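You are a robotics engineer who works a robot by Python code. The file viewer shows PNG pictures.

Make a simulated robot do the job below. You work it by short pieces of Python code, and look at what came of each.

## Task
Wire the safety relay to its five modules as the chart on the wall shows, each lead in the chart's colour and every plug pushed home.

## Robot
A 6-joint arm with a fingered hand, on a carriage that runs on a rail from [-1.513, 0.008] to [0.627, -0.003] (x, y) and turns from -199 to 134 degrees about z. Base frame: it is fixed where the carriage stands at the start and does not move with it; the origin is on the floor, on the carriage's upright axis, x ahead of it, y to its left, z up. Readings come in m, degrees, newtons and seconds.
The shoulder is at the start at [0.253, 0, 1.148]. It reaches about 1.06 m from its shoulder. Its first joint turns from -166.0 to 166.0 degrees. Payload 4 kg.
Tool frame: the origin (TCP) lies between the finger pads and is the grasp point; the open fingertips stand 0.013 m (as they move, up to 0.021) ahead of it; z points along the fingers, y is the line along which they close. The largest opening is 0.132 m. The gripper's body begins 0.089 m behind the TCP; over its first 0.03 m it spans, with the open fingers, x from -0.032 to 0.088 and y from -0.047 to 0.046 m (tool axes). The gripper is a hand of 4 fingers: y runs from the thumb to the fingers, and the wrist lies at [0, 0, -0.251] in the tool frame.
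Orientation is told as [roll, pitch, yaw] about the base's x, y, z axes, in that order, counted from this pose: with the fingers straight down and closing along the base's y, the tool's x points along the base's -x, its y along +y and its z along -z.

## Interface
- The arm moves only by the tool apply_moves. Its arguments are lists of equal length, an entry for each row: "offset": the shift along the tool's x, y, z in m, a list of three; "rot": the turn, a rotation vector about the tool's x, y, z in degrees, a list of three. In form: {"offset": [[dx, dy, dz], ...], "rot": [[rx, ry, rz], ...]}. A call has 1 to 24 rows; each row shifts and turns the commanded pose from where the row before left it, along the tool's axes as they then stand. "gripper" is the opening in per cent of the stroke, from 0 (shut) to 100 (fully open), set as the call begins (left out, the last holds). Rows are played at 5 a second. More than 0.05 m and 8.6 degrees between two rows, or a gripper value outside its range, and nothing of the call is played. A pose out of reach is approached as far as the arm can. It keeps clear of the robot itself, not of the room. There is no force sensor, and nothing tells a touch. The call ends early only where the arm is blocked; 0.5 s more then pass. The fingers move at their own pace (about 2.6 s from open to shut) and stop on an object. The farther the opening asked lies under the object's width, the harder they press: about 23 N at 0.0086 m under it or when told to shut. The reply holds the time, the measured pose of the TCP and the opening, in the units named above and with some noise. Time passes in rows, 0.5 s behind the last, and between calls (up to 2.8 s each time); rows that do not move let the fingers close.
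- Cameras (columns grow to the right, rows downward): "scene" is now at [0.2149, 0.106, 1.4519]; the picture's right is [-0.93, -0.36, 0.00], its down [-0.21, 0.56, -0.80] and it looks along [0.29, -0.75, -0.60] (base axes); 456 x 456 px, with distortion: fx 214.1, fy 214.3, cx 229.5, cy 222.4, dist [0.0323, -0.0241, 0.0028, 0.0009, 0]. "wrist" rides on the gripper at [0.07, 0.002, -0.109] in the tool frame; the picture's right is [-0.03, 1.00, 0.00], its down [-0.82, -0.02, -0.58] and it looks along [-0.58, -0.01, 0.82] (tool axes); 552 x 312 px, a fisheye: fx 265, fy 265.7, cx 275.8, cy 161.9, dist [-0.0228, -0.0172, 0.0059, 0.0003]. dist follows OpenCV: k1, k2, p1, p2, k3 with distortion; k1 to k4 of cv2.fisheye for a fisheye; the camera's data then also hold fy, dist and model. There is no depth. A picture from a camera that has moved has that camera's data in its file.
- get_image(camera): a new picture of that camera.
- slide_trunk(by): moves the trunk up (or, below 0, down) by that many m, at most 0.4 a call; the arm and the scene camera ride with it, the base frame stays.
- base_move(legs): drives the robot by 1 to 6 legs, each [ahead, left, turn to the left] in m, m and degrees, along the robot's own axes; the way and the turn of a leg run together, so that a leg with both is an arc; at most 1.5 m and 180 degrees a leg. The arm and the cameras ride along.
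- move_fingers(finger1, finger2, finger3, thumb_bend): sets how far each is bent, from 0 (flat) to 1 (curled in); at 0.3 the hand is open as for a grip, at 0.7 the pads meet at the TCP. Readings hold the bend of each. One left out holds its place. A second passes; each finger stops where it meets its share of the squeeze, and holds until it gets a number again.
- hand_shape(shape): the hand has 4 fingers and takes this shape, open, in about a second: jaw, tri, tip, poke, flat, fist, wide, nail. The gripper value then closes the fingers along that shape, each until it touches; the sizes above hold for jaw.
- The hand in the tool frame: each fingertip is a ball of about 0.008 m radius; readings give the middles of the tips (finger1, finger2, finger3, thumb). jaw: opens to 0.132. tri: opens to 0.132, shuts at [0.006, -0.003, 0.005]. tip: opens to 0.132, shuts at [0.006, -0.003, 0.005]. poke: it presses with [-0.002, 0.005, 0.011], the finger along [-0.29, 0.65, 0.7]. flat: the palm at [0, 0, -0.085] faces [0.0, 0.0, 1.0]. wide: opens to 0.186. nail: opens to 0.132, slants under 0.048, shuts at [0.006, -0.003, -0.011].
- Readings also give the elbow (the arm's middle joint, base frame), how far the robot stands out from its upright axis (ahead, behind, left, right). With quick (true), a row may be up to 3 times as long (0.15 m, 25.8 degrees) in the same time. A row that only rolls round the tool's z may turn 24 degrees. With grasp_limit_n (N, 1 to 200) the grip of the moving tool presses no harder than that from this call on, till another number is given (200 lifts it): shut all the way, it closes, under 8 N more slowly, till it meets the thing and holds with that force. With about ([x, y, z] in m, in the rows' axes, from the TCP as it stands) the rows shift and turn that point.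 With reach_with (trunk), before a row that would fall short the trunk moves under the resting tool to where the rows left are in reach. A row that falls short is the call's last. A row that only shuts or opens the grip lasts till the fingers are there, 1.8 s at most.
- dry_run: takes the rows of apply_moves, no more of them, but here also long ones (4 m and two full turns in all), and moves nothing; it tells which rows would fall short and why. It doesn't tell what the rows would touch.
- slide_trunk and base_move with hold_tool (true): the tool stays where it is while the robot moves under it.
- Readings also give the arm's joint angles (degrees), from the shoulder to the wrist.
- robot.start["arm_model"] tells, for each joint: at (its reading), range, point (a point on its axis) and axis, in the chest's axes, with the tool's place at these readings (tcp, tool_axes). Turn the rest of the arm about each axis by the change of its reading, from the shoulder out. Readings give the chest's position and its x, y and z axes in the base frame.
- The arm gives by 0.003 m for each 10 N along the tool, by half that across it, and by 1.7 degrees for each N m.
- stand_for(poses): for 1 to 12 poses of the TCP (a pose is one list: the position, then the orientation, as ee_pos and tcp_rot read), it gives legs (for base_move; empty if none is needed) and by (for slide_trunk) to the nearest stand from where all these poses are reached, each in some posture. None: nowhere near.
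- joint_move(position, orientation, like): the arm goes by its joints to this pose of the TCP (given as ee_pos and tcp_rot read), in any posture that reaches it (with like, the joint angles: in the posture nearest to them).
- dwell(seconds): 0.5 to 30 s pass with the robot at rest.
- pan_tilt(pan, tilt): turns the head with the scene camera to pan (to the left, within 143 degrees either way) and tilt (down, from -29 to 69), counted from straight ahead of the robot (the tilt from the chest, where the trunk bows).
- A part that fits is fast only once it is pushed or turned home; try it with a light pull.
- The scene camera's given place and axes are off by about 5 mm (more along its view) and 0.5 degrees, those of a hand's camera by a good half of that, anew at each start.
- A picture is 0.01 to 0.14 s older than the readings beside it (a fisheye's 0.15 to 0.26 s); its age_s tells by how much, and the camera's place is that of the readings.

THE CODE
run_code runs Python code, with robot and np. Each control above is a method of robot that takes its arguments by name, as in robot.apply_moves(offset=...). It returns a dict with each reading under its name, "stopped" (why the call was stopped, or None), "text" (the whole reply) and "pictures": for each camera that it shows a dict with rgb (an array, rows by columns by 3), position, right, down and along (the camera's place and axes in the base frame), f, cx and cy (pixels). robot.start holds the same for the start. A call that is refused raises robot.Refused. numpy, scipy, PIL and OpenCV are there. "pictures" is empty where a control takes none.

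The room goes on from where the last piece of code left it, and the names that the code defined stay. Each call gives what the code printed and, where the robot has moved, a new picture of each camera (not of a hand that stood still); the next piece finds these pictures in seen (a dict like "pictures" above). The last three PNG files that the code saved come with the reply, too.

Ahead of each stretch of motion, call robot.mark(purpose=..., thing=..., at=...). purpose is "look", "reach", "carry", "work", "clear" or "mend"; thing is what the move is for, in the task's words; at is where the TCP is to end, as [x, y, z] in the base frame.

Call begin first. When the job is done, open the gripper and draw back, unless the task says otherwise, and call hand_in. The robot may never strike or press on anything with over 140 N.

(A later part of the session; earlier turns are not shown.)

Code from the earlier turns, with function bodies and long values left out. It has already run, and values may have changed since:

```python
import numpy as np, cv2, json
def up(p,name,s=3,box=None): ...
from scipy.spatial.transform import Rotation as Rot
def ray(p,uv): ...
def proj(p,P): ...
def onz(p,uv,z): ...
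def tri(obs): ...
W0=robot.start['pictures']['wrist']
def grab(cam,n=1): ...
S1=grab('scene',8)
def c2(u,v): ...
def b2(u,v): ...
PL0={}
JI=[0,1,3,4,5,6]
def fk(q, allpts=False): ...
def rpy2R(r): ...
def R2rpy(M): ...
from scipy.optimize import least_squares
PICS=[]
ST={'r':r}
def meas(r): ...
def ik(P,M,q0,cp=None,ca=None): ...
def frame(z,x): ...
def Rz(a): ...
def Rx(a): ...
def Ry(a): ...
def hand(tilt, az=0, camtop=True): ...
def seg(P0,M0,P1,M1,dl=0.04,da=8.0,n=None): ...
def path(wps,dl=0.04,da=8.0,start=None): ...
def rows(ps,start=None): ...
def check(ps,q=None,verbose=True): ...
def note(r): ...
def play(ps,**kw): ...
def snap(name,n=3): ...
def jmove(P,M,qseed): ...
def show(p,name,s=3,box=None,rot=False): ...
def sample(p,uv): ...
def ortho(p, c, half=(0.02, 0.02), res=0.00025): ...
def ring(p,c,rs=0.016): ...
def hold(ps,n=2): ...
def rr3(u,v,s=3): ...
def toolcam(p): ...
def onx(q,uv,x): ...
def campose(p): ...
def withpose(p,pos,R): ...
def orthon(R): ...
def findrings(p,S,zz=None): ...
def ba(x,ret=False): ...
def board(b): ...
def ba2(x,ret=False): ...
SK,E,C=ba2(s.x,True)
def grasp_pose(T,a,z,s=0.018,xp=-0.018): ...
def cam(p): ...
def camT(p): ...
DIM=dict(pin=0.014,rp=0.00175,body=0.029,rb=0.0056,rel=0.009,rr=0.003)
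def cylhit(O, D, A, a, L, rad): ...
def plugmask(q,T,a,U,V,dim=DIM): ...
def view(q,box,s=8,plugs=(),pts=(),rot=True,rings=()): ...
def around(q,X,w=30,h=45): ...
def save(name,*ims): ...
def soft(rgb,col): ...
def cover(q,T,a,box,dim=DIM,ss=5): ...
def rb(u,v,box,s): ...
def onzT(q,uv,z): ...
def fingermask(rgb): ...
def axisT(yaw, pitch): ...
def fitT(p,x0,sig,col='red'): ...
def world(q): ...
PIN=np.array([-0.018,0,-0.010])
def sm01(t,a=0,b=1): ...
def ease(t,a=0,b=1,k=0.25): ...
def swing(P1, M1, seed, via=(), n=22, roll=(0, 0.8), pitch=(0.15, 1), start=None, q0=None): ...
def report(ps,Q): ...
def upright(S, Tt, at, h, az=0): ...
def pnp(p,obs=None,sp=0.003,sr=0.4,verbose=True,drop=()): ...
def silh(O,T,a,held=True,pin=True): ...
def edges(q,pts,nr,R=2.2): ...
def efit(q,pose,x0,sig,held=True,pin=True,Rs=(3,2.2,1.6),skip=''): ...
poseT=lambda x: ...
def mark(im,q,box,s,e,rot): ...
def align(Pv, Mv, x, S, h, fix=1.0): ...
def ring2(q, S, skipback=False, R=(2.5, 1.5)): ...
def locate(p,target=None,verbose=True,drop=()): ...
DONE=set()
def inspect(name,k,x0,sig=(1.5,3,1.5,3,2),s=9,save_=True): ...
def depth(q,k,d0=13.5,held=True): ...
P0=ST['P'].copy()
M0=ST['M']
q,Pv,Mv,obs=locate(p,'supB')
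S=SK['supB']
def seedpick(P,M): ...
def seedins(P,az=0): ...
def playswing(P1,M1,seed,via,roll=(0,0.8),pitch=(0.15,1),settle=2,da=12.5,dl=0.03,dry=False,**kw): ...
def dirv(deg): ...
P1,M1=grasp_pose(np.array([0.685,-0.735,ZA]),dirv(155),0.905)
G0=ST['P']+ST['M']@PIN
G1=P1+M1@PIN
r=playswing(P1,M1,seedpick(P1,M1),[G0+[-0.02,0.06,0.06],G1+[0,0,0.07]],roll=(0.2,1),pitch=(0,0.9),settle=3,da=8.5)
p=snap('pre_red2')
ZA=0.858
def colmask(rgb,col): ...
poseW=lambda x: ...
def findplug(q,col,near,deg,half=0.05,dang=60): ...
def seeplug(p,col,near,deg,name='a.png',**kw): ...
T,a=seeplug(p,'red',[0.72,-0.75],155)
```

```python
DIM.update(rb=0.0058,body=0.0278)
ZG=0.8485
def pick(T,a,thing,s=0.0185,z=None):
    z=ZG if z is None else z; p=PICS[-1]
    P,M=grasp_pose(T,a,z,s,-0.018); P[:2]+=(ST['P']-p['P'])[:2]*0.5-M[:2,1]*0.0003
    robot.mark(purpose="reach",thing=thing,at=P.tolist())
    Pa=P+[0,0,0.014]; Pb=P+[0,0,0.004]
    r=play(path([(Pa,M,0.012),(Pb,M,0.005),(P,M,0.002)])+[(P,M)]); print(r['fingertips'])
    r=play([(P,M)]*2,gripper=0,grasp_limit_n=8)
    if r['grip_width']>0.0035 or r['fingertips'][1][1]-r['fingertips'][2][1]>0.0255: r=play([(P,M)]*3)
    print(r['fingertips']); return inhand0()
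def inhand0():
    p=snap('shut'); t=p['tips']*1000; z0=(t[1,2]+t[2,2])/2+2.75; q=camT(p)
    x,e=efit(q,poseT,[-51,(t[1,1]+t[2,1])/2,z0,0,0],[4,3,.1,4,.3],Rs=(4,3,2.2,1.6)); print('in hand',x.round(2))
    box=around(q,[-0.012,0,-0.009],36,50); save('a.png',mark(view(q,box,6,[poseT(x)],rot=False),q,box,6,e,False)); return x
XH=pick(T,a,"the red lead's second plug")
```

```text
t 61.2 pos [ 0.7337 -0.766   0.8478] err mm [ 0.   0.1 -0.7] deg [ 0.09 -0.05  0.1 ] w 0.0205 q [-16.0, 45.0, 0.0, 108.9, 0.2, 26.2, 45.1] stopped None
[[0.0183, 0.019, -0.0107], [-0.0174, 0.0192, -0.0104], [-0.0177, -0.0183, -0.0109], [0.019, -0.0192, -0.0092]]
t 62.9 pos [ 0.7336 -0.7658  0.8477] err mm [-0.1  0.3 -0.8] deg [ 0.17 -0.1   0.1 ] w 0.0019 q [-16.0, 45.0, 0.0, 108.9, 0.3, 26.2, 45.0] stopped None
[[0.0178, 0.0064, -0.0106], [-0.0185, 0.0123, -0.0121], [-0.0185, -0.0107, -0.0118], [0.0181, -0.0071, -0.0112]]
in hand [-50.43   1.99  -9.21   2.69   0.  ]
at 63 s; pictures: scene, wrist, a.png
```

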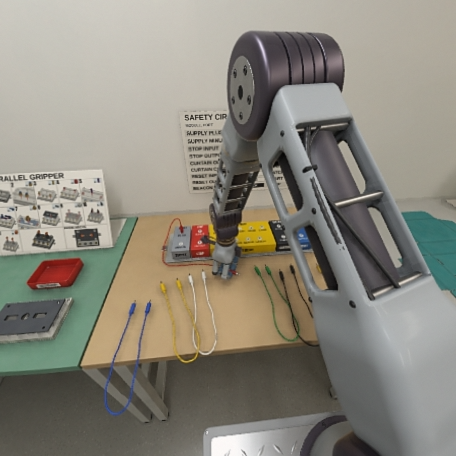

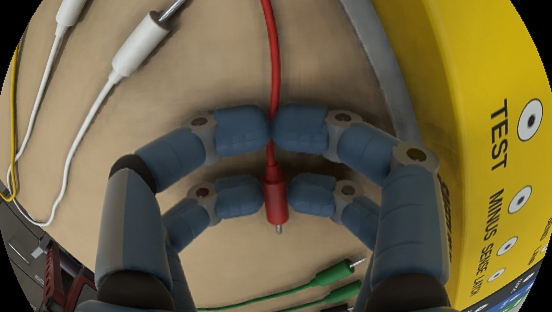

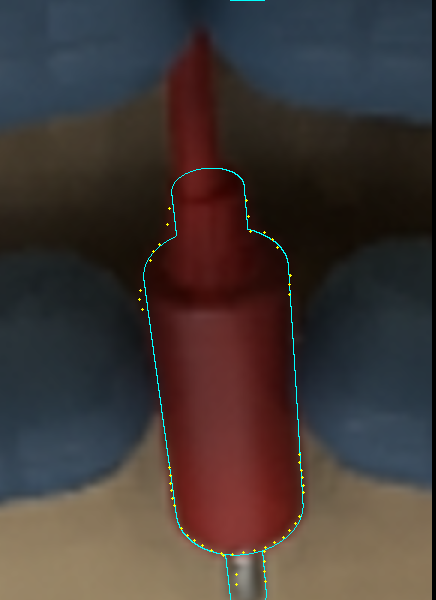

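```python
from scipy.interpolate import PchipInterpolator, CubicSpline
def solve3(q,G):
    def f(x):
        qq=q.copy(); qq[[0,1,3]]=x; P,M=world(qq); return (P+M@PIN-G)*1000
    s=least_squares(f,q[[0,1,3]]); q=q.copy(); q[[0,1,3]]=s.x; return q,np.linalg.norm(s.fun)
def arc(P1,M1,seed,wps,dl=0.035,da=11.0,start=None):
    # wps: (pinch place, tilt of the hand from upright, share of the roll)
    P0,M0=start if start else (ST['P'],ST['M'])
    qa,_=ik(P0,M0,ST['r']['joint angles']); qb,e=ik(P1,M1,seed); assert e<1e-4,(qb,e)
    tl=lambda M: np.degrees(np.arccos(np.clip(-M[2,2],-1,1))); ta,tb=tl(M0),tl(M1)
    K=[np.r_[P0+M0@PIN,qa[4:7]]]; q=qa.copy()
    for G,tilt,rf in wps:
        G=np.array(G,float); w=np.clip((tilt-ta)/(tb-ta),0,1) if abs(tb-ta)>5 else rf
        q[4]=qa[4]+(qb[4]-qa[4])*w; q[6]=qa[6]+(qb[6]-qa[6])*rf
        for it in range(8):
            q,e=solve3(q,G); q[5]+=0.7*((180-tilt-q[1]-q[3])-q[5])
        K.append(np.r_[G,q[4:7]])
    K.append(np.r_[P1+M1@PIN,qb[4:7]]); K=np.array(K)
    d=np.diff(K,axis=0); u=np.r_[0,np.cumsum(np.hypot(np.linalg.norm(d[:,:3],axis=1)/dl,np.linalg.norm(d[:,3:],axis=1)/da))]
    sp=PchipInterpolator(u,K); N=160; us=np.linspace(0,u[-1],N); V=sp(us)
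    q=qa.copy(); PP=[];QQ=[]
    for v in V:
        q[4:7]=v[3:]; q,e=solve3(q,v[:3]); assert e<0.5,('reach',v); PP.append(world(q)); QQ.append(q.copy())
    c=np.r_[0,np.cumsum([max(np.linalg.norm(PP[i+1][0]-PP[i][0])/dl,np.degrees(Rot.from_matrix(PP[i][1].T@PP[i+1][1]).magnitude())/da) for i in range(N-1)])]
    n=int(np.ceil(c[-1]+3)); k=min(3/n,0.5); out=[];Q=[]; QQ=np.array(QQ)
    for i in range(1,n+1):
        ci=ease(i/n,k=k)*c[-1]; q=np.array([np.interp(ci,c,QQ[:,j]) for j in range(7)]); out.append(world(q)); Q.append(q)
    out[-1]=(P1,M1); return out,np.array(Q)
def playarc(ps,settle=2,**kw):
    ps=hold(ps,settle); o,ro=rows(ps)
    if np.linalg.norm(ro,axis=1).max()>8.5 or np.linalg.norm(o,axis=1).max()>0.049: kw['quick']=True
    if len(ps)>24:
        n=int(np.ceil(len(ps)/np.ceil(len(ps)/24)))
        for i in range(0,len(ps),n):
            r=play(ps[i:i+n],**kw); kw.pop('gripper',None)
            if r['stopped']: break
        return r
    return play(ps,**kw)
VB=np.array([0.0005,0.0028,-0.0008])   # hand camera's place for a socket, as seen with the hand level, against the commanded one
def hover(k,x,h=0.008,az=0):
    return upright(SK[k]+VB*[1,0.7,0],*poseT(x),h,az)
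P1,M1=hover('rB2',XH); G0=ST['P']+ST['M']@PIN; S=SK['rB2']
ps,Q=arc(P1,M1,seedins(P1),[(G0+[0,0,0.035],0,0.0),([0.73,-0.82,1.07],5,0.6),([0.73,-0.93,1.15],25,1),([0.715,-1.03,1.08],45,1),([S[0],-1.005,1.0],70,1),([S[0],-0.945,0.965],88,1)],dl=0.04,da=11)
report(ps,Q)
print('wall',onz(S1,[c2(215,33),c2(1135,2)],0.852))
```

```text
[ 0.718 -0.757  0.865] wrist z 1.106 [-16.  44. 109.  -0.  27.  45.] 0.006 0.0
[ 0.718 -0.757  0.884] wrist z 1.125 [-16.  42. 109.  -0.  29.  45.] 0.019 0.0
[ 0.719 -0.758  0.917] wrist z 1.158 [-16.  39. 109.   0.  32.  46.] 0.032 0.8
[ 0.721 -0.765  0.954] wrist z 1.195 [-16.  36. 107.   0.  37.  50.] 0.039 4.0
[ 0.724 -0.777  0.99 ] wrist z 1.231 [-16.  33. 104.   0.  42.  56.] 0.039 6.4
[ 0.727 -0.793  1.024] wrist z 1.266 [-15.  32. 100.   0.  47.  63.] 0.039 7.7
[ 0.73  -0.811  1.057] wrist z 1.298 [-15.  31.  96.   1.  49.  70.] 0.039 8.1
[ 0.73  -0.833  1.086] wrist z 1.328 [-14.  29.  94.   1.  49.  77.] 0.039 8.3
[ 0.73  -0.859  1.112] wrist z 1.351 [-13.  28.  91.   2.  48.  82.] 0.039 8.8
[ 0.73  -0.888  1.134] wrist z 1.369 [-12.  28.  89.   3.  45.  88.] 0.039 8.7
[ 0.73  -0.922  1.149] wrist z 1.377 [-11.  29.  86.   4.  41.  91.] 0.039 7.8
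[ 0.728 -0.959  1.143] wrist z 1.361 [-10.  32.  84.   5.  35.  92.] 0.038 5.9
[ 0.724 -0.994  1.123] wrist z 1.331 [-10.  35.  83.   6.  27.  92.] 0.039 5.7
[ 0.718 -1.023  1.096] wrist z 1.290 [-9. 38. 84.  7. 17. 92.] 0.039 6.5
[ 0.712 -1.028  1.058] wrist z 1.225 [-9. 40. 93.  8. -3. 92.] 0.036 9.9
[ 0.708 -1.017  1.023] wrist z 1.156 [-10.  42. 102.  10. -25.  92.] 0.034 10.6
[ 0.706 -1.002  0.996] wrist z 1.091 [-12.  46. 108.  12. -46.  92.] 0.03 10.6
[ 0.706 -0.971  0.981] wrist z 1.036 [-14.  50. 114.  14. -66.  92.] 0.036 10.3
[ 0.706 -0.945  0.965] wrist z 0.992 [-15.  55. 117.  14. -80.  92.] 0.032 6.7
[ 0.707 -0.935  0.948] wrist z 0.968 [-15.  58. 117.  15. -85.  92.] 0.019 2.0
[ 0.707 -0.932  0.942] wrist z 0.960 [-15.  59. 117.  15. -86.  92.] 0.006 0.5
wall [[ 1.1243 -1.1236  0.852 ]
 [ 0.1455 -1.0852  0.852 ]]
at 63 s; pictures: none, as the robot has not moved
```

```python
robot.mark(purpose="carry",thing="the red lead's second plug, to the relay's PLUS",at=P1.tolist())
r=playarc(ps,settle=3,grasp_limit_n=200,gripper=0); print(r['fingertips'])
def athover(k,XH,drop=()):
    p=snap('hov_'+k); q,Pv,Mv,obs=locate(p,k,drop=drop); qT=camT(p)
    x,e=efit(qT,poseT,XH,[.1,3,2,3,1.2]); print('in hand',x.round(2))
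    Tw=Pv+Mv@(x[:3]/1000); aw=Mv@axisT(*x[3:]); print('tip - socket mm',((Tw-SK[k])*1000).round(2),'lean',np.degrees(aw[:2]).round(1))
    box=(245,160,305,262); s=6
    save('a.png',mark(view(q,box,s,[(Tw,aw)],rot=False,rings=[(SK[k],0.008)],pts=[np.r_[Tw[:2],SK[k][2]]]),q,box,s,e,False),view(q,box,s,rot=False))
    return Pv,Mv,x
Pv,Mv,x=athover('rB2',XH)
```

```text
t 67.9 pos [ 0.7066 -0.9436  0.9595] err mm [ 0.3 -1.2 -0.4] deg [-0.06 -0.01  0.2 ] w 0.0 q [-15.4, 59.1, 0.0, 116.9, 14.8, -86.2, 91.7] stopped None
[[0.0183, 0.0048, -0.0108], [-0.0177, 0.01, -0.0117], [-0.0189, -0.0103, -0.0119], [0.0176, -0.0074, -0.0093]]
pnp [ 0.2 -1.5  1.6] [-0.01  0.08 -0.25] {'rB1': [0.0, 0.0], 'rB2': [-0.0, 0.1], 'rB5': [-0.0, -0.0], 'curB': [0.0, -0.1], 'supF': [-0.0, -0.1]}
in hand [-50.43   0.81  -8.82   1.33   0.38]
tip - socket mm [ 1.49 -1.15  9.23] lean [ 1.3 -0.4]
at 68 s; pictures: scene, wrist, a.png
```

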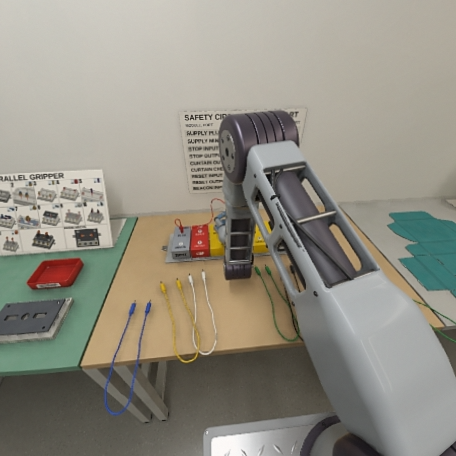

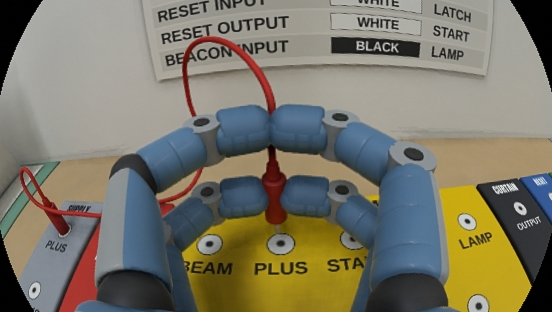

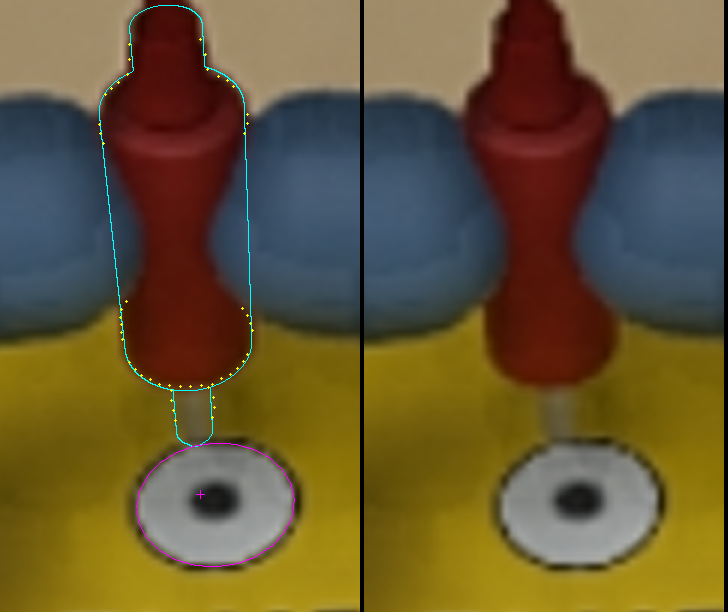

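```python
def lineup(k,Pv,Mv,x,h=0.0025):
    xb=x.copy(); xb[2]+=0.4
    P1,M1=align(Pv,Mv,xb,SK[k],h); r=play(hold(path([(P1,M1,0.004)]),3))
    p=snap('near_'+k); q,Pv,Mv,obs=locate(p,k); x2,e=efit(camT(p),poseT,x,[.1,2,1,2,.8]); x2[2]+=0.4; print('in hand',x2.round(2))
    err=(Pv+Mv@(x2[:3]/1000)-SK[k]); print('tip - socket mm',(err*1000).round(2)); return Pv,Mv,x2,err,(k in obs)
def feed(k,Pv,Mv,x,d,thing):
    P1,M1=align(Pv,Mv,x,SK[k],0.0012,fix=0)
    robot.mark(purpose="work",thing=thing,at=(P1-[0,0,0.0152]).tolist())
    r=play(hold([(P1,M1)]+path([(P1-[0,0,0.0012+d],M1,0.0025)],start=(P1,M1)),3)); print(r['fingertips'])
    q,Pv,Mv,x2=inspect('in_'+k,k,x,s=6); print('depth',depth(q,k,min(d*1000,14)-0.5),'hand z',Pv[2].round(4)); return q,Pv,Mv,x2
Pv,Mv,x,err,ok=lineup('rB2',Pv,Mv,x)
if ok and np.linalg.norm(err[:2])<0.002: q,Pv,Mv,x2=feed('rB2',Pv,Mv,x,0.007,"push the red plug into the relay's PLUS")
```

```text
tip - socket mm [ 1.49 -1.55  9.23] lean deg [ 1.3 -0.4]
t 69.0 pos [ 0.7067 -0.941   0.9525] err mm [ 0.7  0.3 -0.7] deg [ 0.1  -0.41  0.11] w 0.0 q [-15.4, 59.6, 0.0, 116.8, 14.9, -85.9, 90.8] stopped None
pnp [-0.  -2.7  1.4] [-0.13  0.14 -0.17] {'rB2': [0.0, 0.1], 'rB5': [0.0, -0.0], 'curB': [0.1, -0.1], 'supF': [-0.0, -0.1], 'rF4': [-0.1, -0.0]}
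in hand [-50.43   0.7   -8.32   1.15   0.55]
tip - socket mm [ 0.77 -0.01  2.33]
tip - socket mm [ 0.77 -0.01  2.33] lean deg [ 0.5 -0.1]
t 70.7 pos [ 0.7064 -0.941   0.9446] err mm [1.2 0.3 0.8] deg [-0.07 -0.35  0.21] w 0.0 q [-15.3, 60.7, 0.0, 116.4, 14.8, -86.8, 91.0] stopped None
[[0.0183, 0.0048, -0.0108], [-0.0177, 0.01, -0.0117], [-0.0189, -0.0103, -0.0119], [0.0176, -0.0074, -0.0093]]
pnp [-1.  -1.8  1.7] [-0.07  0.01 -0.25] {'rB2': [0.1, 0.1], 'rB5': [0.0, 0.0], 'curB': [0.1, -0.0], 'supF': [-0.0, 0.1], 'stopF': [-0.0, -0.1], 'rF4': [-0.1, -0.0]}
in hand [-50.53   0.26  -7.19   0.39   1.9 ]
tip - socket mm [-0.03 -0.24 -5.55] lean [ 1.3 -1.6] | unslipped [-0.47  0.88 -5.46]
depth 5.83 hand z 0.9464
at 71 s; pictures: scene, wrist, a.png
```

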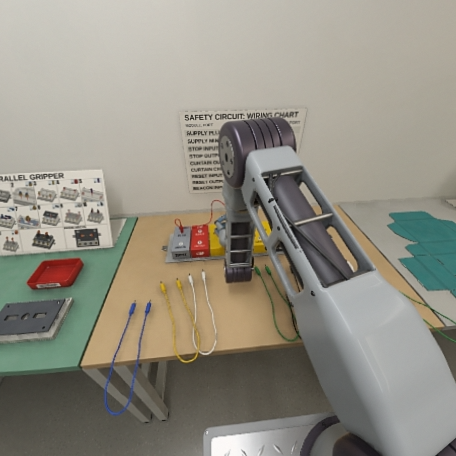

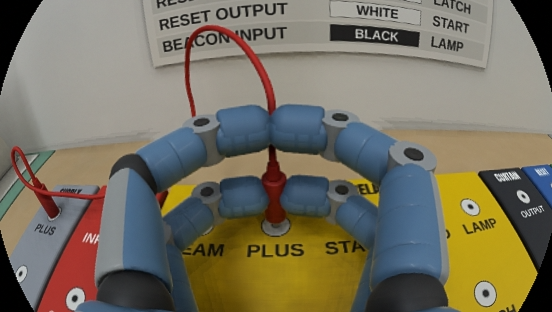

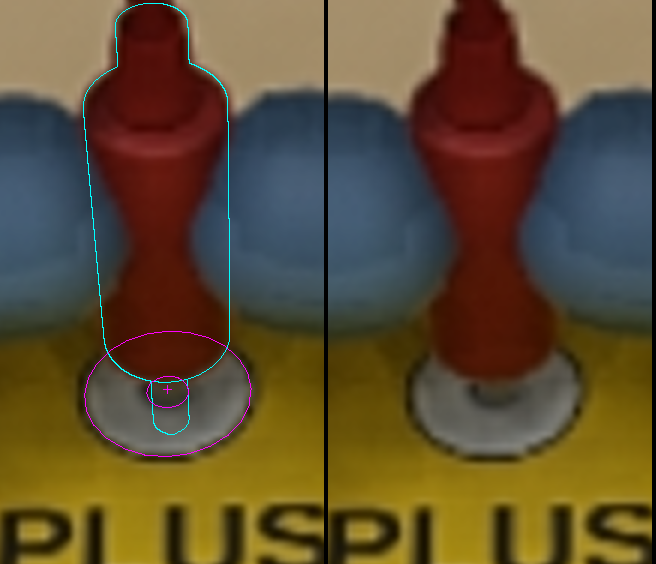

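```python
def home(k,Pv,Mv,x,d,over=0.0038):
    err=Pv+Mv@(x[:3]/1000)-SK[k]; c=np.clip(-err[:2]*0.7,-0.0015,0.0015)
    P1=ST['P']+[c[0],c[1],-0.0022]; M1=ST['M']; P2=P1.copy(); P2[2]=ST['P'][2]-(0.014+over-d)
    r=play(hold([(P1,M1)]+path([(P2,M1,0.0025)],start=(P1,M1)),3)); print(r['fingertips'])
    q,Pv,Mv,x2=inspect('home_'+k,k,x,s=6); dd=depth(q,k); print('depth',dd,'hand z',Pv[2].round(4)); return dd,Pv,x2
def tug(k,x,thing,up_=0.0015):
    back=np.clip(ST['r']['ee_pos'][2]-ST['P'][2],0.002,0.006)
    robot.mark(purpose="work",thing=thing,at=(ST['P']+[0,0,back+up_]).tolist())
    play(path([(ST['P']+[0,0,back-0.0003],None,0.0025)]))
    r=play(hold(path([(ST['P'],None),(ST['P']+[0,0,up_+0.0003],None,0.001)]),3),grasp_limit_n=2); print(r['fingertips'])
    p=snap('pull_'+k); q,Pv,Mv,obs=locate(p,k); dd=depth(q,k); print('after pull: depth',dd,'hand z',Pv[2].round(4))
    save('b.png',view(q,(248,160,302,254),6,[(SK[k]-[0,0,0.014],np.array([0,0,-1.]))],rot=False),view(q,(248,160,302,254),6,rot=False)); return dd
dd,Pv,x2=home('rB2',Pv,Mv,x,0.007)
if dd>13.5: tug('rB2',x,"check the red plug in the relay's PLUS with a light pull")
```

```text
t 72.4 pos [ 0.7062 -0.9424  0.9368] err mm [ 0.7 -0.5  3.8] deg [-0.17  0.03  0.01] w 0.0 q [-15.3, 62.0, 0.0, 115.5, 14.7, -87.2, 90.8] stopped None
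[[0.0183, 0.0048, -0.0108], [-0.0177, 0.01, -0.0117], [-0.0177, -0.0112, -0.0123], [0.0176, -0.0074, -0.0093]]
pnp [-0.9 -1.7  0.8] [-0.   -0.01 -0.04] {'rB2': [0.1, 0.1], 'rB5': [0.0, -0.0], 'curB': [0.1, 0.0], 'stopF': [-0.1, -0.0], 'rF4': [-0.1, -0.1]}
in hand [-50.11   0.12  -8.53   0.36   0.24]
tip - socket mm [  0.11  -0.17 -13.96] lean [1. 0.] | unslipped [ -0.47  -0.38 -14.3 ]
depth 13.8 hand z 0.9376
t 73.0 pos [ 0.7062 -0.9422  0.9371] err mm [ 0.7 -0.3  0.6] deg [ 0.   -0.02  0.11] w 0.0 q [-15.3, 61.8, 0.0, 115.6, 14.7, -87.1, 90.8] stopped None
t 74.4 pos [ 0.7071 -0.9409  0.9376] err mm [ 1.6  1.  -0.7] deg [0.08 0.   0.11] w 0.0001 q [-15.3, 61.7, 0.0, 115.7, 14.7, -87.0, 90.7] stopped None
[[0.018, 0.0061, -0.0097], [-0.0179, 0.0119, -0.0109], [-0.0181, -0.0124, -0.011], [0.0199, -0.008, -0.0096]]
pnp [-1.5 -2.7  0.8] [-0.01  0.13 -0.18] {'rB2': [0.0, 0.1], 'rB5': [0.0, 0.0], 'curB': [0.1, -0.0], 'stopF': [-0.0, -0.0], 'rF4': [-0.1, -0.1]}
after pull: depth 13.47 hand z 0.9384
at 74 s; pictures: scene, wrist, a.png, b.png
```

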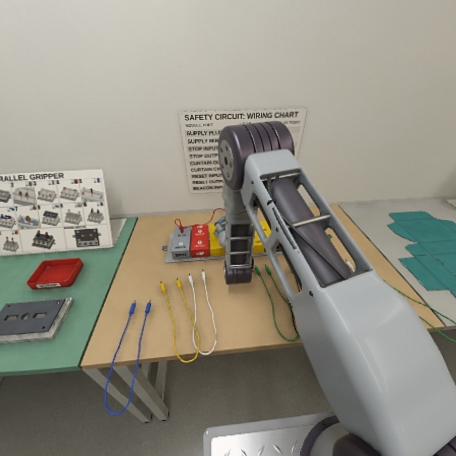

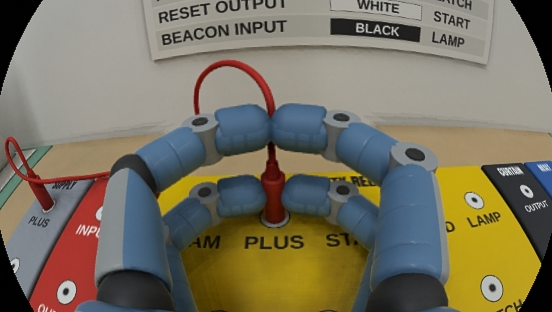

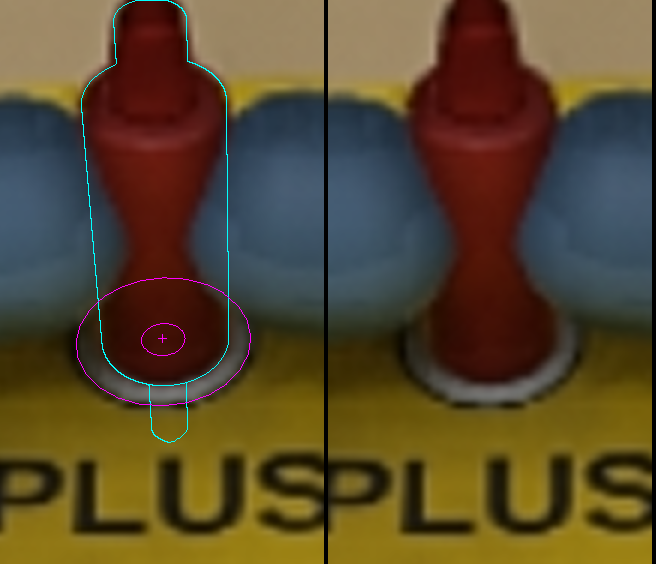

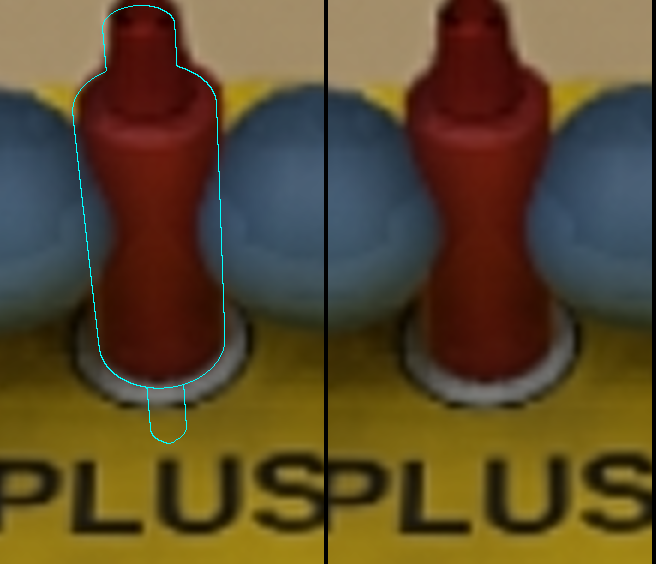

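```python
def release(k,thing,op=15,back=0.045,rise=0.02):
    P0=ST['P'].copy(); M0=ST['M']; P1=P0-M0[:,2]*back+[0,0,rise]
    robot.mark(purpose="clear",thing=thing,at=P1.tolist())
    r=play(hold([(P0-[0,0,0.0008],M0)]*2+path([(P0-M0[:,2]*0.02,None,0.007),(P1,None,0.012)]),2),gripper=op,grasp_limit_n=200); print(r['fingertips'])
    p=snap('after_'+k); q,Pv,Mv,obs=locate(p,k); print('depth',depth(q,k,held=False)); DONE.add(k)
    S=SK[k]; b=around(q,S+[0,0,0.02],20,40); save('a.png',view(q,b,6,[(S-[0,0,0.014],np.array([0,0,-1.]))],rot=False),view(q,b,6,rot=False))
pp=PICS[-2]; qq=camT(pp); save('b.png',view(qq,(130,100,430,240),4,rot=False))
release('rB2',"the red plug in the relay's PLUS")
```

```text
t 77.2 pos [ 0.7057 -0.895   0.9578] err mm [ 0.2  1.9 -0.9] deg [-0.07  0.06  0.11] w 0.0183 q [-16.9, 58.1, 0.0, 124.5, 16.3, -92.1, 92.1] stopped None
[[0.0174, 0.0185, -0.0106], [-0.018, 0.0182, -0.0098], [-0.0179, -0.0184, -0.011], [0.0177, -0.0179, -0.0107]]
pnp [-0.9 -2.6  2.7] [ 0.02  0.09 -0.12] {'rB2': [0.2, 0.1], 'curB': [0.0, -0.0], 'resB': [0.0, -0.0], 'supF': [-0.1, -0.0], 'rF1': [0.1, -0.0], 'rF2': [-0.2, -0.0], 'curF': [-0.0, -0.0]}
depth 13.39
at 77 s; pictures: scene, wrist, b.png, a.png
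```

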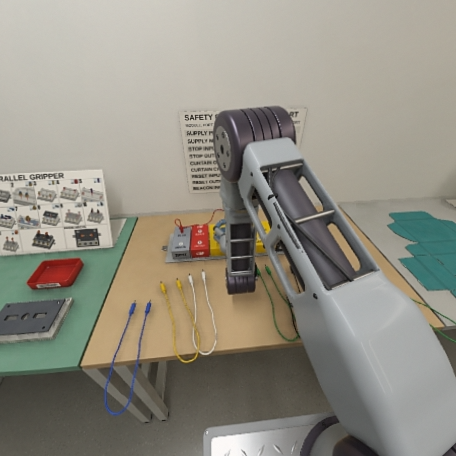

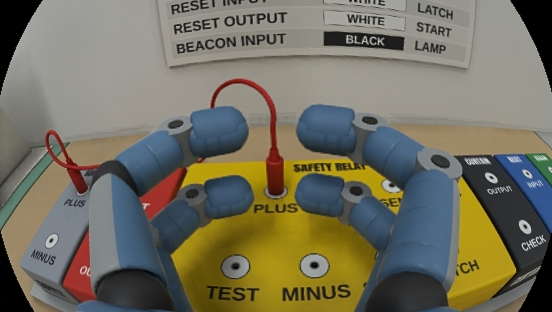

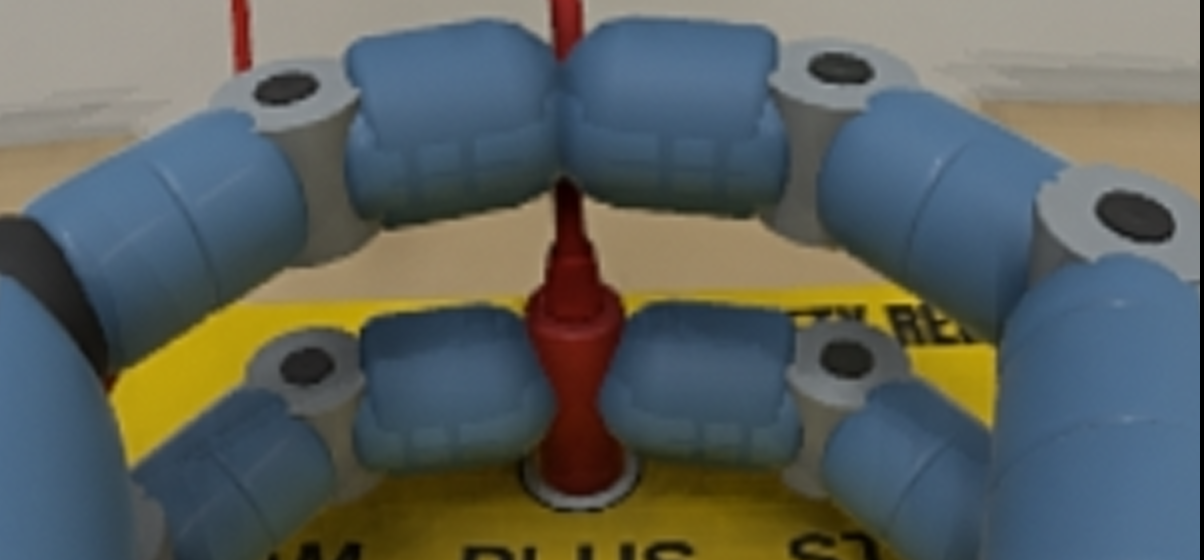

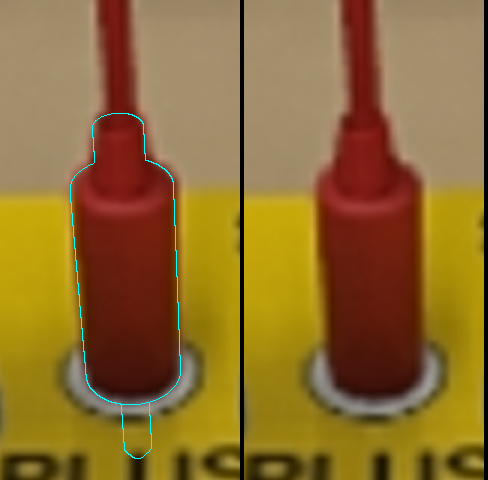

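```python
f=lambda u,v:(130+u/4-.5,100+v/4-.5)
print('f3 dip, rim',onx(qq,[f(307,366),f(246,370),f(305,326)],-0.009)); print('f2 dip, rim',onx(qq,[f(846,358),f(910,365),f(846,319)],-0.009))
print('f1 dip,pip',onx(qq,[f(841,68),f(1135,214)],0.0275))
q2=camT(PICS[-1]); print('open',onx(q2,[(197,195),(357,191)],-0.009),onx(q2,[(370,121),(440,162)],0.0275))
# the lying plugs, from the early hand picture
q=cam(PICS[5]); PL={}
for k,(A,B) in PL0.items():
    d=A-B; PL[k]=(np.r_[A[:2]+[-0.004,0.004],ZA],np.degrees(np.arctan2(d[1],d[0])))
print({k:(v[0][:2].round(3).tolist(),round(v[1])) for k,v in PL.items()})
```

```text
f3 dip, rim [[-0.009  -0.0313 -0.0184]
 [-0.009  -0.0387 -0.0192]
 [-0.009  -0.0331 -0.011 ]]
f2 dip, rim [[-0.009   0.0313 -0.0183]
 [-0.009   0.0387 -0.02  ]
 [-0.009   0.0326 -0.0113]]
f1 dip,pip [[ 0.0275  0.0265 -0.0182]
 [ 0.0275  0.0465 -0.0438]]
open [[-0.009  -0.0352 -0.0212]
 [-0.009   0.0386 -0.0201]] [[ 0.0275  0.0378 -0.0217]
 [ 0.0275  0.0547 -0.049 ]]
{'blueL': ([1.024, -0.678], -90), 'blueR': ([0.978, -0.675], -90), 'y1L': ([0.956, -0.74], -70), 'y1R': ([0.903, -0.747], -74), 'w1L': ([0.863, -0.762], -77), 'w1R': ([0.818, -0.777], -82), 'redL': ([0.756, -0.741], -61), 'redR': ([0.693, -0.747], -69), 'g1L': ([0.63, -0.778], -80), 'g1R': ([0.591, -0.776], -83), 'kL': ([0.545, -0.752], -95), 'kR': ([0.499, -0.774], -98), 'y2L': ([0.454, -0.756], -88), 'y2R': ([0.405, -0.765], -88), 'w2L': ([0.34, -0.772], -91), 'w2R': ([0.292, -0.774], -92), 'g2L': ([0.277, -0.671], -56), 'g2R': ([0.239, -0.7], -55)}
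at 77 s; pictures: none, as the robot has not moved
```

```python
pp=[p for p in PICS if p['name']=='pre_red2'][0]
save('a.png',view(pp,(150,255,330,312),6,rot=False))
save('b.png',view(W0,(160,230,260,312),6,rot=False),view(pp,(0,90,90,180),5,rot=False))
```

```text
at 77 s; pictures: a.png, b.png
```

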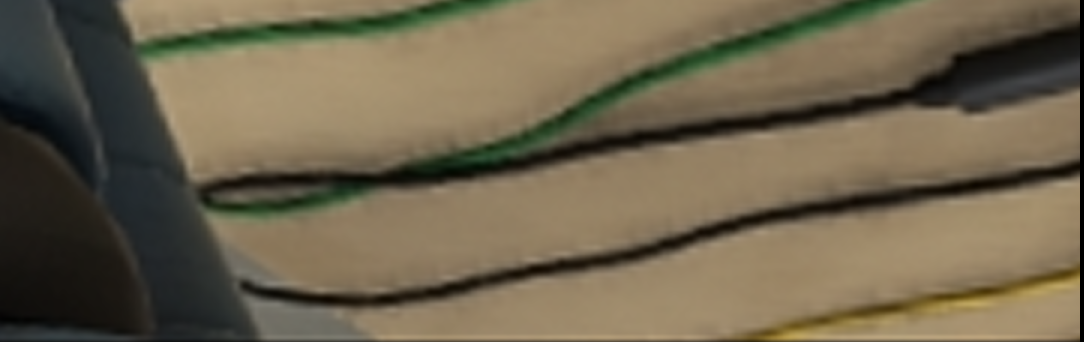

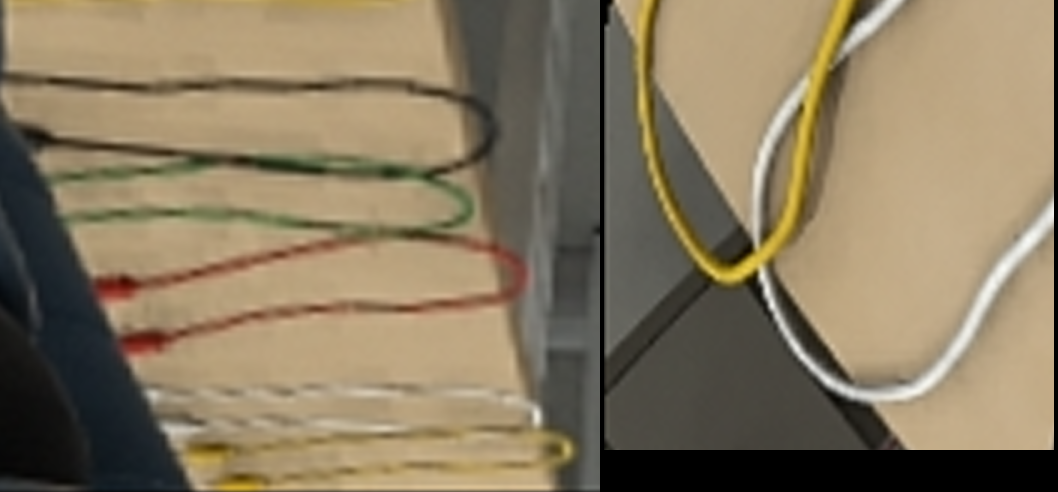

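```python
def topick(T,deg,thing,col,z=0.90,peak=None,half=0.04,dang=40,**kw):
    P1,M1=grasp_pose(np.array([T[0],T[1],ZA]),dirv(deg),z,0.0205)
    robot.mark(purpose="reach",thing=thing,at=[P1[0],P1[1],ZG])
    G0=ST['P']+ST['M']@PIN; G1=P1+M1@PIN; zt=max(G0[2]+0.03,0.985) if peak is None else peak
    Ga=G0+(G1-G0)*0.25; Ga[1]=max(Ga[1],G0[1]+0.04); Ga[2]=zt; Gb=G0+(G1-G0)*0.85; Gb[2]=(zt+G1[2])/2+0.01
    ps,Q=arc(P1,M1,seedpick(P1,M1),[(Ga,60,0.12),(Gb,15,0.65)],dl=0.04,da=12)
    if kw.get('dry'): report(ps,Q); return
    r=playarc(ps,settle=3); p=snap('pre_'+col)
    return seeplug(p,col,np.array(T[:2])-dirv(deg)[:2]*0.028,deg,half=half,dang=dang)
topick(*PL['kR'],"the black lead's plug",'black',dry=True)
T,a=topick(*PL['kR'],"the black lead's plug",'black',half=0.02)
```

```text
[ 0.704 -0.885  0.944] wrist z 0.972 [-17.  57. 125.  16. -89.  91.] 0.004 2.0
[ 0.696 -0.879  0.954] wrist z 1.005 [-16.  52. 128.  15. -82.  89.] 0.012 6.0
[ 0.682 -0.867  0.97 ] wrist z 1.057 [-14.  44. 131.  14. -68.  83.] 0.021 9.9
[ 0.664 -0.853  0.983] wrist z 1.105 [-11.  36. 133.  12. -53.  74.] 0.022 11.9
[ 0.646 -0.84   0.985] wrist z 1.133 [ -9.  32. 133.  10. -41.  65.] 0.02 11.9
[ 0.629 -0.827  0.983] wrist z 1.151 [ -7.  30. 132.   9. -32.  54.] 0.02 11.9
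[ 0.612 -0.816  0.981] wrist z 1.165 [ -5.  28. 131.   8. -23.  43.] 0.019 11.9
[ 0.597 -0.805  0.978] wrist z 1.174 [ -3.  27. 131.   7. -16.  32.] 0.019 11.9
[ 0.582 -0.795  0.975] wrist z 1.181 [ -2.  27. 130.   6.  -9.  21.] 0.019 11.9
[ 0.568 -0.786  0.971] wrist z 1.186 [ -0.  26. 129.   5.  -4.   9.] 0.019 11.9
[ 0.556 -0.777  0.967] wrist z 1.188 [  2.  27. 128.   4.   2.  -2.] 0.018 11.9
[ 0.545 -0.769  0.963] wrist z 1.189 [  3.  27. 127.   4.   7. -14.] 0.017 11.9
[ 0.535 -0.763  0.958] wrist z 1.188 [  4.  27. 126.   3.  11. -26.] 0.016 11.9
[ 0.528 -0.757  0.953] wrist z 1.186 [  5.  28. 125.   2.  14. -38.] 0.015 11.9
[ 0.521 -0.752  0.945] wrist z 1.181 [  7.  29. 124.   2.  18. -50.] 0.015 11.9
[ 0.514 -0.748  0.936] wrist z 1.174 [  8.  31. 123.   1.  21. -62.] 0.014 11.9
[ 0.509 -0.744  0.926] wrist z 1.165 [  9.  32. 121.   1.  23. -74.] 0.014 11.9
[ 0.506 -0.741  0.917] wrist z 1.158 [  9.  34. 120.   0.  25. -84.] 0.011 10.0
[ 0.504 -0.74   0.912] wrist z 1.153 [ 10.  35. 120.   0.  25. -91.] 0.006 6.0
[ 0.504 -0.74   0.91 ] wrist z 1.151 [ 10.  35. 120.  -0.  26. -93.] 0.002 2.0
t 81.9 pos [ 0.506  -0.7214  0.9014] err mm [-0.   0.5  1.4] deg [-0.01 -0.1   0.18] w 0.0183 q [9.9, 34.8, 0.0, 119.5, 0.3, 25.8, -93.0] stopped None
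black plug [ 500.1 -772.1  -93.4] score 305 in tool [-51.    0.8  43.4]
at 82 s; pictures: scene, wrist, a.png
```

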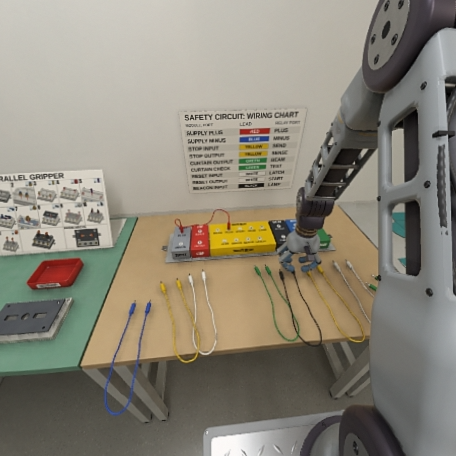

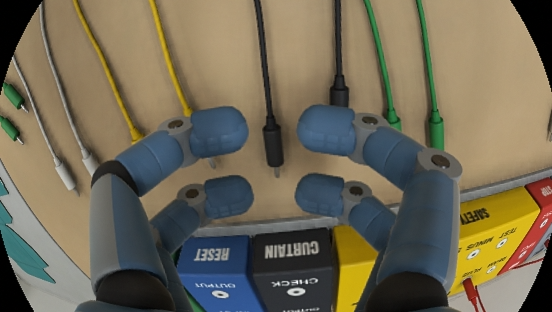

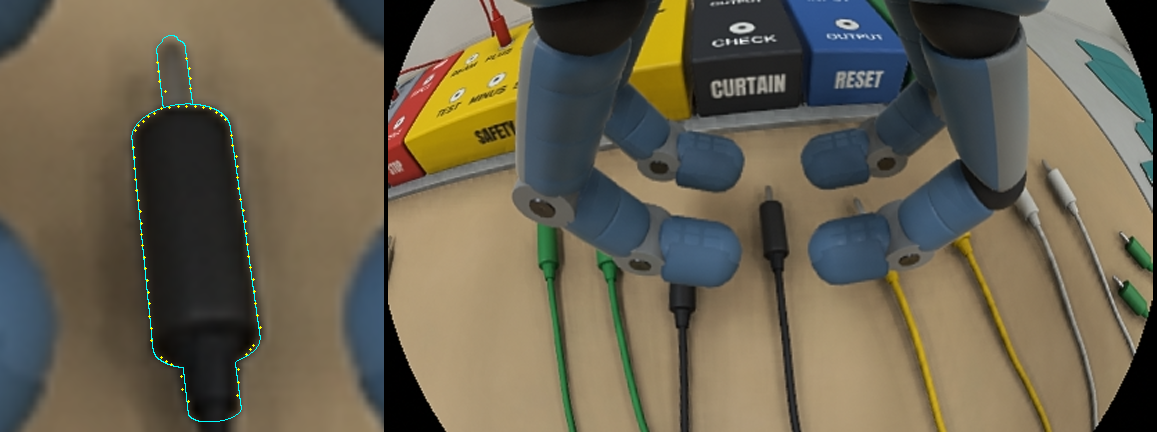

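```python
def inhand0():
    p=snap('shut'); t=p['tips']*1000; z0=(t[1,2]+t[2,2])/2+2.6; q=camT(p)
    x,e=efit(q,poseT,[-52.5,(t[1,1]+t[2,1])/2,z0,0,0],[4,3,.1,4,.3],Rs=(4,3,2.2,1.6)); print('in hand',x.round(2))
    box=around(q,[-0.018,0,-0.009],30,48); save('a.png',mark(view(q,box,5,[poseT(x)],rot=False),q,box,5,e,False)); return x
XH=pick(T,a,"the black lead's plug",s=0.0205)
```

```text
t 84.2 pos [ 0.5026 -0.7207  0.8489] err mm [-0.4 -0.8  0.4] deg [-0.12 -0.39  0.12] w 0.0192 q [10.5, 41.0, 0.0, 119.1, 1.1, 19.9, -98.7] stopped None
[[0.0174, 0.0185, -0.0106], [-0.0179, 0.018, -0.0101], [-0.0179, -0.0184, -0.011], [0.0177, -0.0179, -0.0107]]
t 85.9 pos [ 0.5026 -0.7207  0.8483] err mm [-0.4 -0.8 -0.2] deg [ 0.08 -0.31  0.12] w 0.0009 q [10.4, 41.2, 0.0, 119.2, 0.4, 19.8, -98.1] stopped None
[[0.0177, 0.0057, -0.0096], [-0.0179, 0.0119, -0.0121], [-0.0175, -0.0109, -0.0101], [0.0188, -0.0078, -0.0094]]
in hand [-53.69   2.42  -8.51   3.17   0.  ]
at 86 s; pictures: scene, wrist, a.png
```

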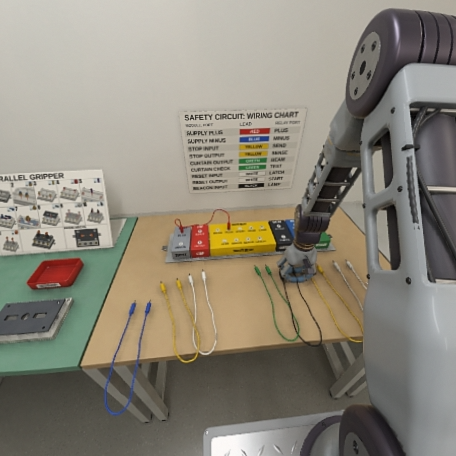

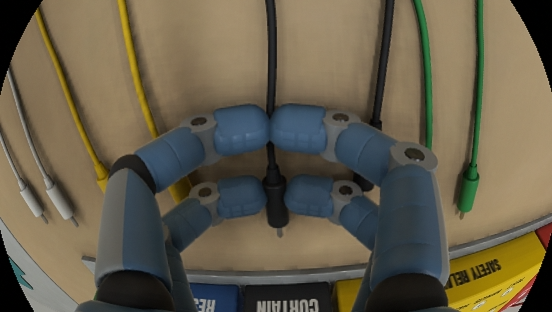

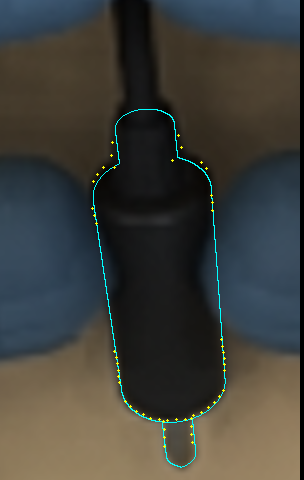

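```python
def pred(XH): x=XH.copy(); x[1]-=1.1; x[3]-=1.3; return x
def carry1(k,XH,thing,az=0,zt=1.02,dry=False,h=0.008,drop=()):
    x=pred(XH); P1,M1=hover(k,x,h,az); G0=ST['P']+ST['M']@PIN; G1=P1+M1@PIN
    Ga=G0+(G1-G0)*0.3; Ga[2]=zt-0.02; Gb=G0+(G1-G0)*0.7; Gb[2]=zt; Gc=G1+[0,0.004,0.03]
    ps,Q=arc(P1,M1,seedins(P1),[(G0+[0,0,0.035],0,0.0),(Ga,10,0.45),(Gb,45,0.9),(Gc,85,1)],dl=0.04,da=12)
    if dry: report(ps,Q); return
    robot.mark(purpose="carry",thing=thing,at=P1.tolist())
    r=playarc(ps,settle=3,grasp_limit_n=200,gripper=0); print(r['fingertips'])
    return athover(k,x,drop)
Pv,Mv,x=carry1('beaB',XH,"the black lead's plug, to BEACON INPUT",az=-5)
```

```text
t 89.4 pos [ 0.4471 -0.8455  1.0062] err mm [-0.3 -0.8 -0.9] deg [-0.23 -0.1   0.23] w 0.0 q [12.6, 28.6, 0.0, 111.2, -4.7, 17.8, 34.1] stopped None
t 92.2 pos [ 0.3608 -0.9394  0.9627] err mm [ 0.3 -0.3 -0.5] deg [-0.23 -0.1   0.1 ] w 0.0 q [25.2, 59.5, 0.0, 112.0, -20.9, -82.3, 95.0] stopped None
[[0.0175, 0.0053, -0.0098], [-0.0187, 0.0105, -0.0117], [-0.0178, -0.0097, -0.0125], [0.0187, -0.0063, -0.0099]]
pnp [-0.3 -1.7  1. ] [-0.11  0.03 -0.15] {'rB4': [0.1, 0.0], 'rB5': [-0.1, -0.0], 'curB': [-0.0, -0.0], 'beaB': [0.0, 0.0]}
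in hand [-53.68   1.23  -8.68   1.38  -0.73]
tip - socket mm [ 0.34 -0.3   8.74] lean [0.6 0.3]
at 92 s; pictures: scene, wrist, a.png
```

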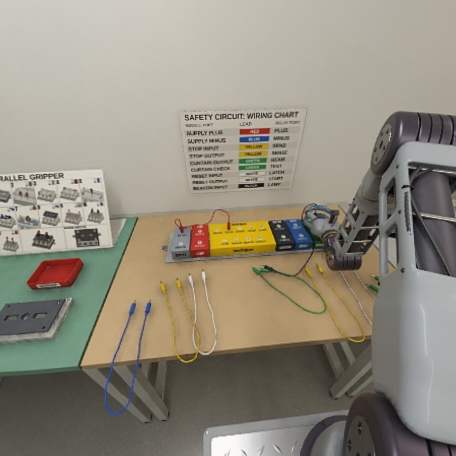

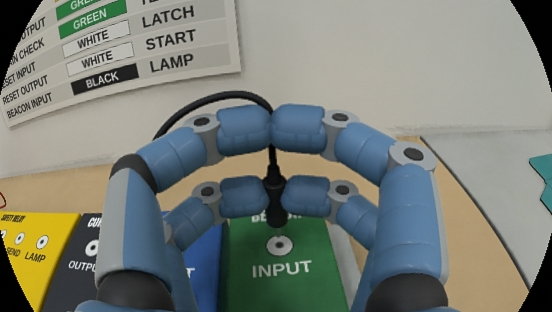

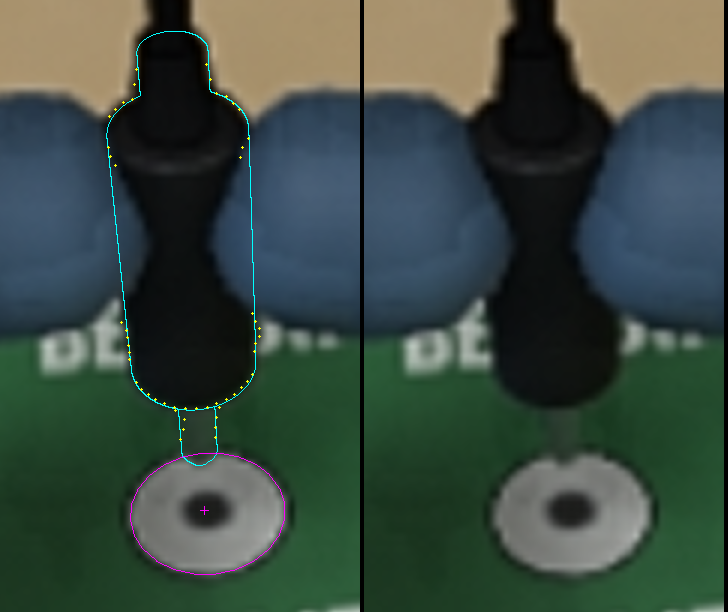

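```python
def feed(k,Pv,Mv,x,d,thing):
    P1,M1=align(Pv,Mv,x,SK[k],0.0012,fix=0)
    robot.mark(purpose="work",thing=thing,at=(P1-[0,0,0.0152]).tolist())
    r=play(hold(path([(P1,M1,0.004),(P1-[0,0,0.0012+d],M1,0.0025)]),3)); print(r['fingertips'])
    q,Pv,Mv,x2=inspect('in_'+k,k,x,s=6); dd=depth(q,k,min(d*1000,14)-1); print('depth',dd,'hand z',Pv[2].round(4)); return dd,Pv,Mv,x2
def plugin(k,Pv,Mv,x,name,where):
    xb=x.copy(); xb[2]+=0.3; err=Pv+Mv@(xb[:3]/1000)-SK[k]; lean=np.degrees(np.linalg.norm((Mv@axisT(*x[3:]))[:2]))
    if np.linalg.norm(err[:2])>0.0012 or lean>2:
        Pv,Mv,xb,err,ok=lineup(k,Pv,Mv,x)
        if not ok or np.linalg.norm(err[:2])>0.002: print('NOT LINED UP'); return None
    dd,Pv,Mv,x2=feed(k,Pv,Mv,xb,0.007,"push the %s plug into %s"%(name,where))
    if dd<3.5 or abs(x2[0]-xb[0])>1.8: print('NOT IN'); return xb
    dd,Pv,x2=home(k,Pv,Mv,xb,0.007)
    if dd<13.3: print('NOT HOME'); return xb
    d2=tug(k,xb,"check the %s plug in %s with a light pull"%(name,where)); print('RESULT',k,dd,d2); return xb
xb=plugin('beaB',Pv,Mv,x,'black','BEACON INPUT')
```

```text
tip - socket mm [ 0.32 -0.6   8.74] lean deg [0.6 0.3]
t 94.1 pos [ 0.3586 -0.9402  0.9483] err mm [-1.6 -1.7  0.9] deg [-0.31 -0.19  0.2 ] w 0.0 q [25.3, 61.5, 0.0, 110.8, -21.0, -83.1, 94.9] stopped None
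[[0.0175, 0.0053, -0.0098], [-0.0182, 0.0103, -0.0116], [-0.0179, -0.0111, -0.0124], [0.0187, -0.0063, -0.0099]]
pnp [ 0.3 -1.2  0.9] [-0.08 -0.04 -0.15] {'rB5': [0.1, -0.0], 'curB': [-0.0, -0.0], 'beaB': [0.0, 0.0]}
in hand [-53.6    0.25  -8.4    0.45  -1.37]
tip - socket mm [-0.07 -1.   -5.77] lean [1.8 0.9] | unslipped [-1.04 -0.94 -5.89]
depth 4.25 hand z 0.9493
t 95.8 pos [ 0.36   -0.9398  0.9399] err mm [-0.9 -2.   3.3] deg [-0.4  -0.06 -0.11] w 0.0 q [25.3, 62.8, 0.0, 110.2, -20.9, -83.8, 94.5] stopped None
[[0.0175, 0.0053, -0.0098], [-0.0182, 0.0103, -0.0116], [-0.0178, -0.0112, -0.011], [0.0187, -0.0063, -0.0099]]
pnp [-0.6 -0.9  1. ] [0.09 0.02 0.03] {'rB5': [-0.1, 0.1], 'curB': [-0.0, 0.1], 'beaB': [0.0, -0.0], 'curF': [0.0, -0.1]}
in hand [-53.22   0.39  -7.71   0.63  -1.13]
tip - socket mm [  0.23  -0.72 -13.98] lean [1.4 0.7] | unslipped [ -0.53   0.01 -14.47]
depth 12.82 hand z 0.9407
NOT HOME
at 96 s; pictures: scene, wrist, a.png
```

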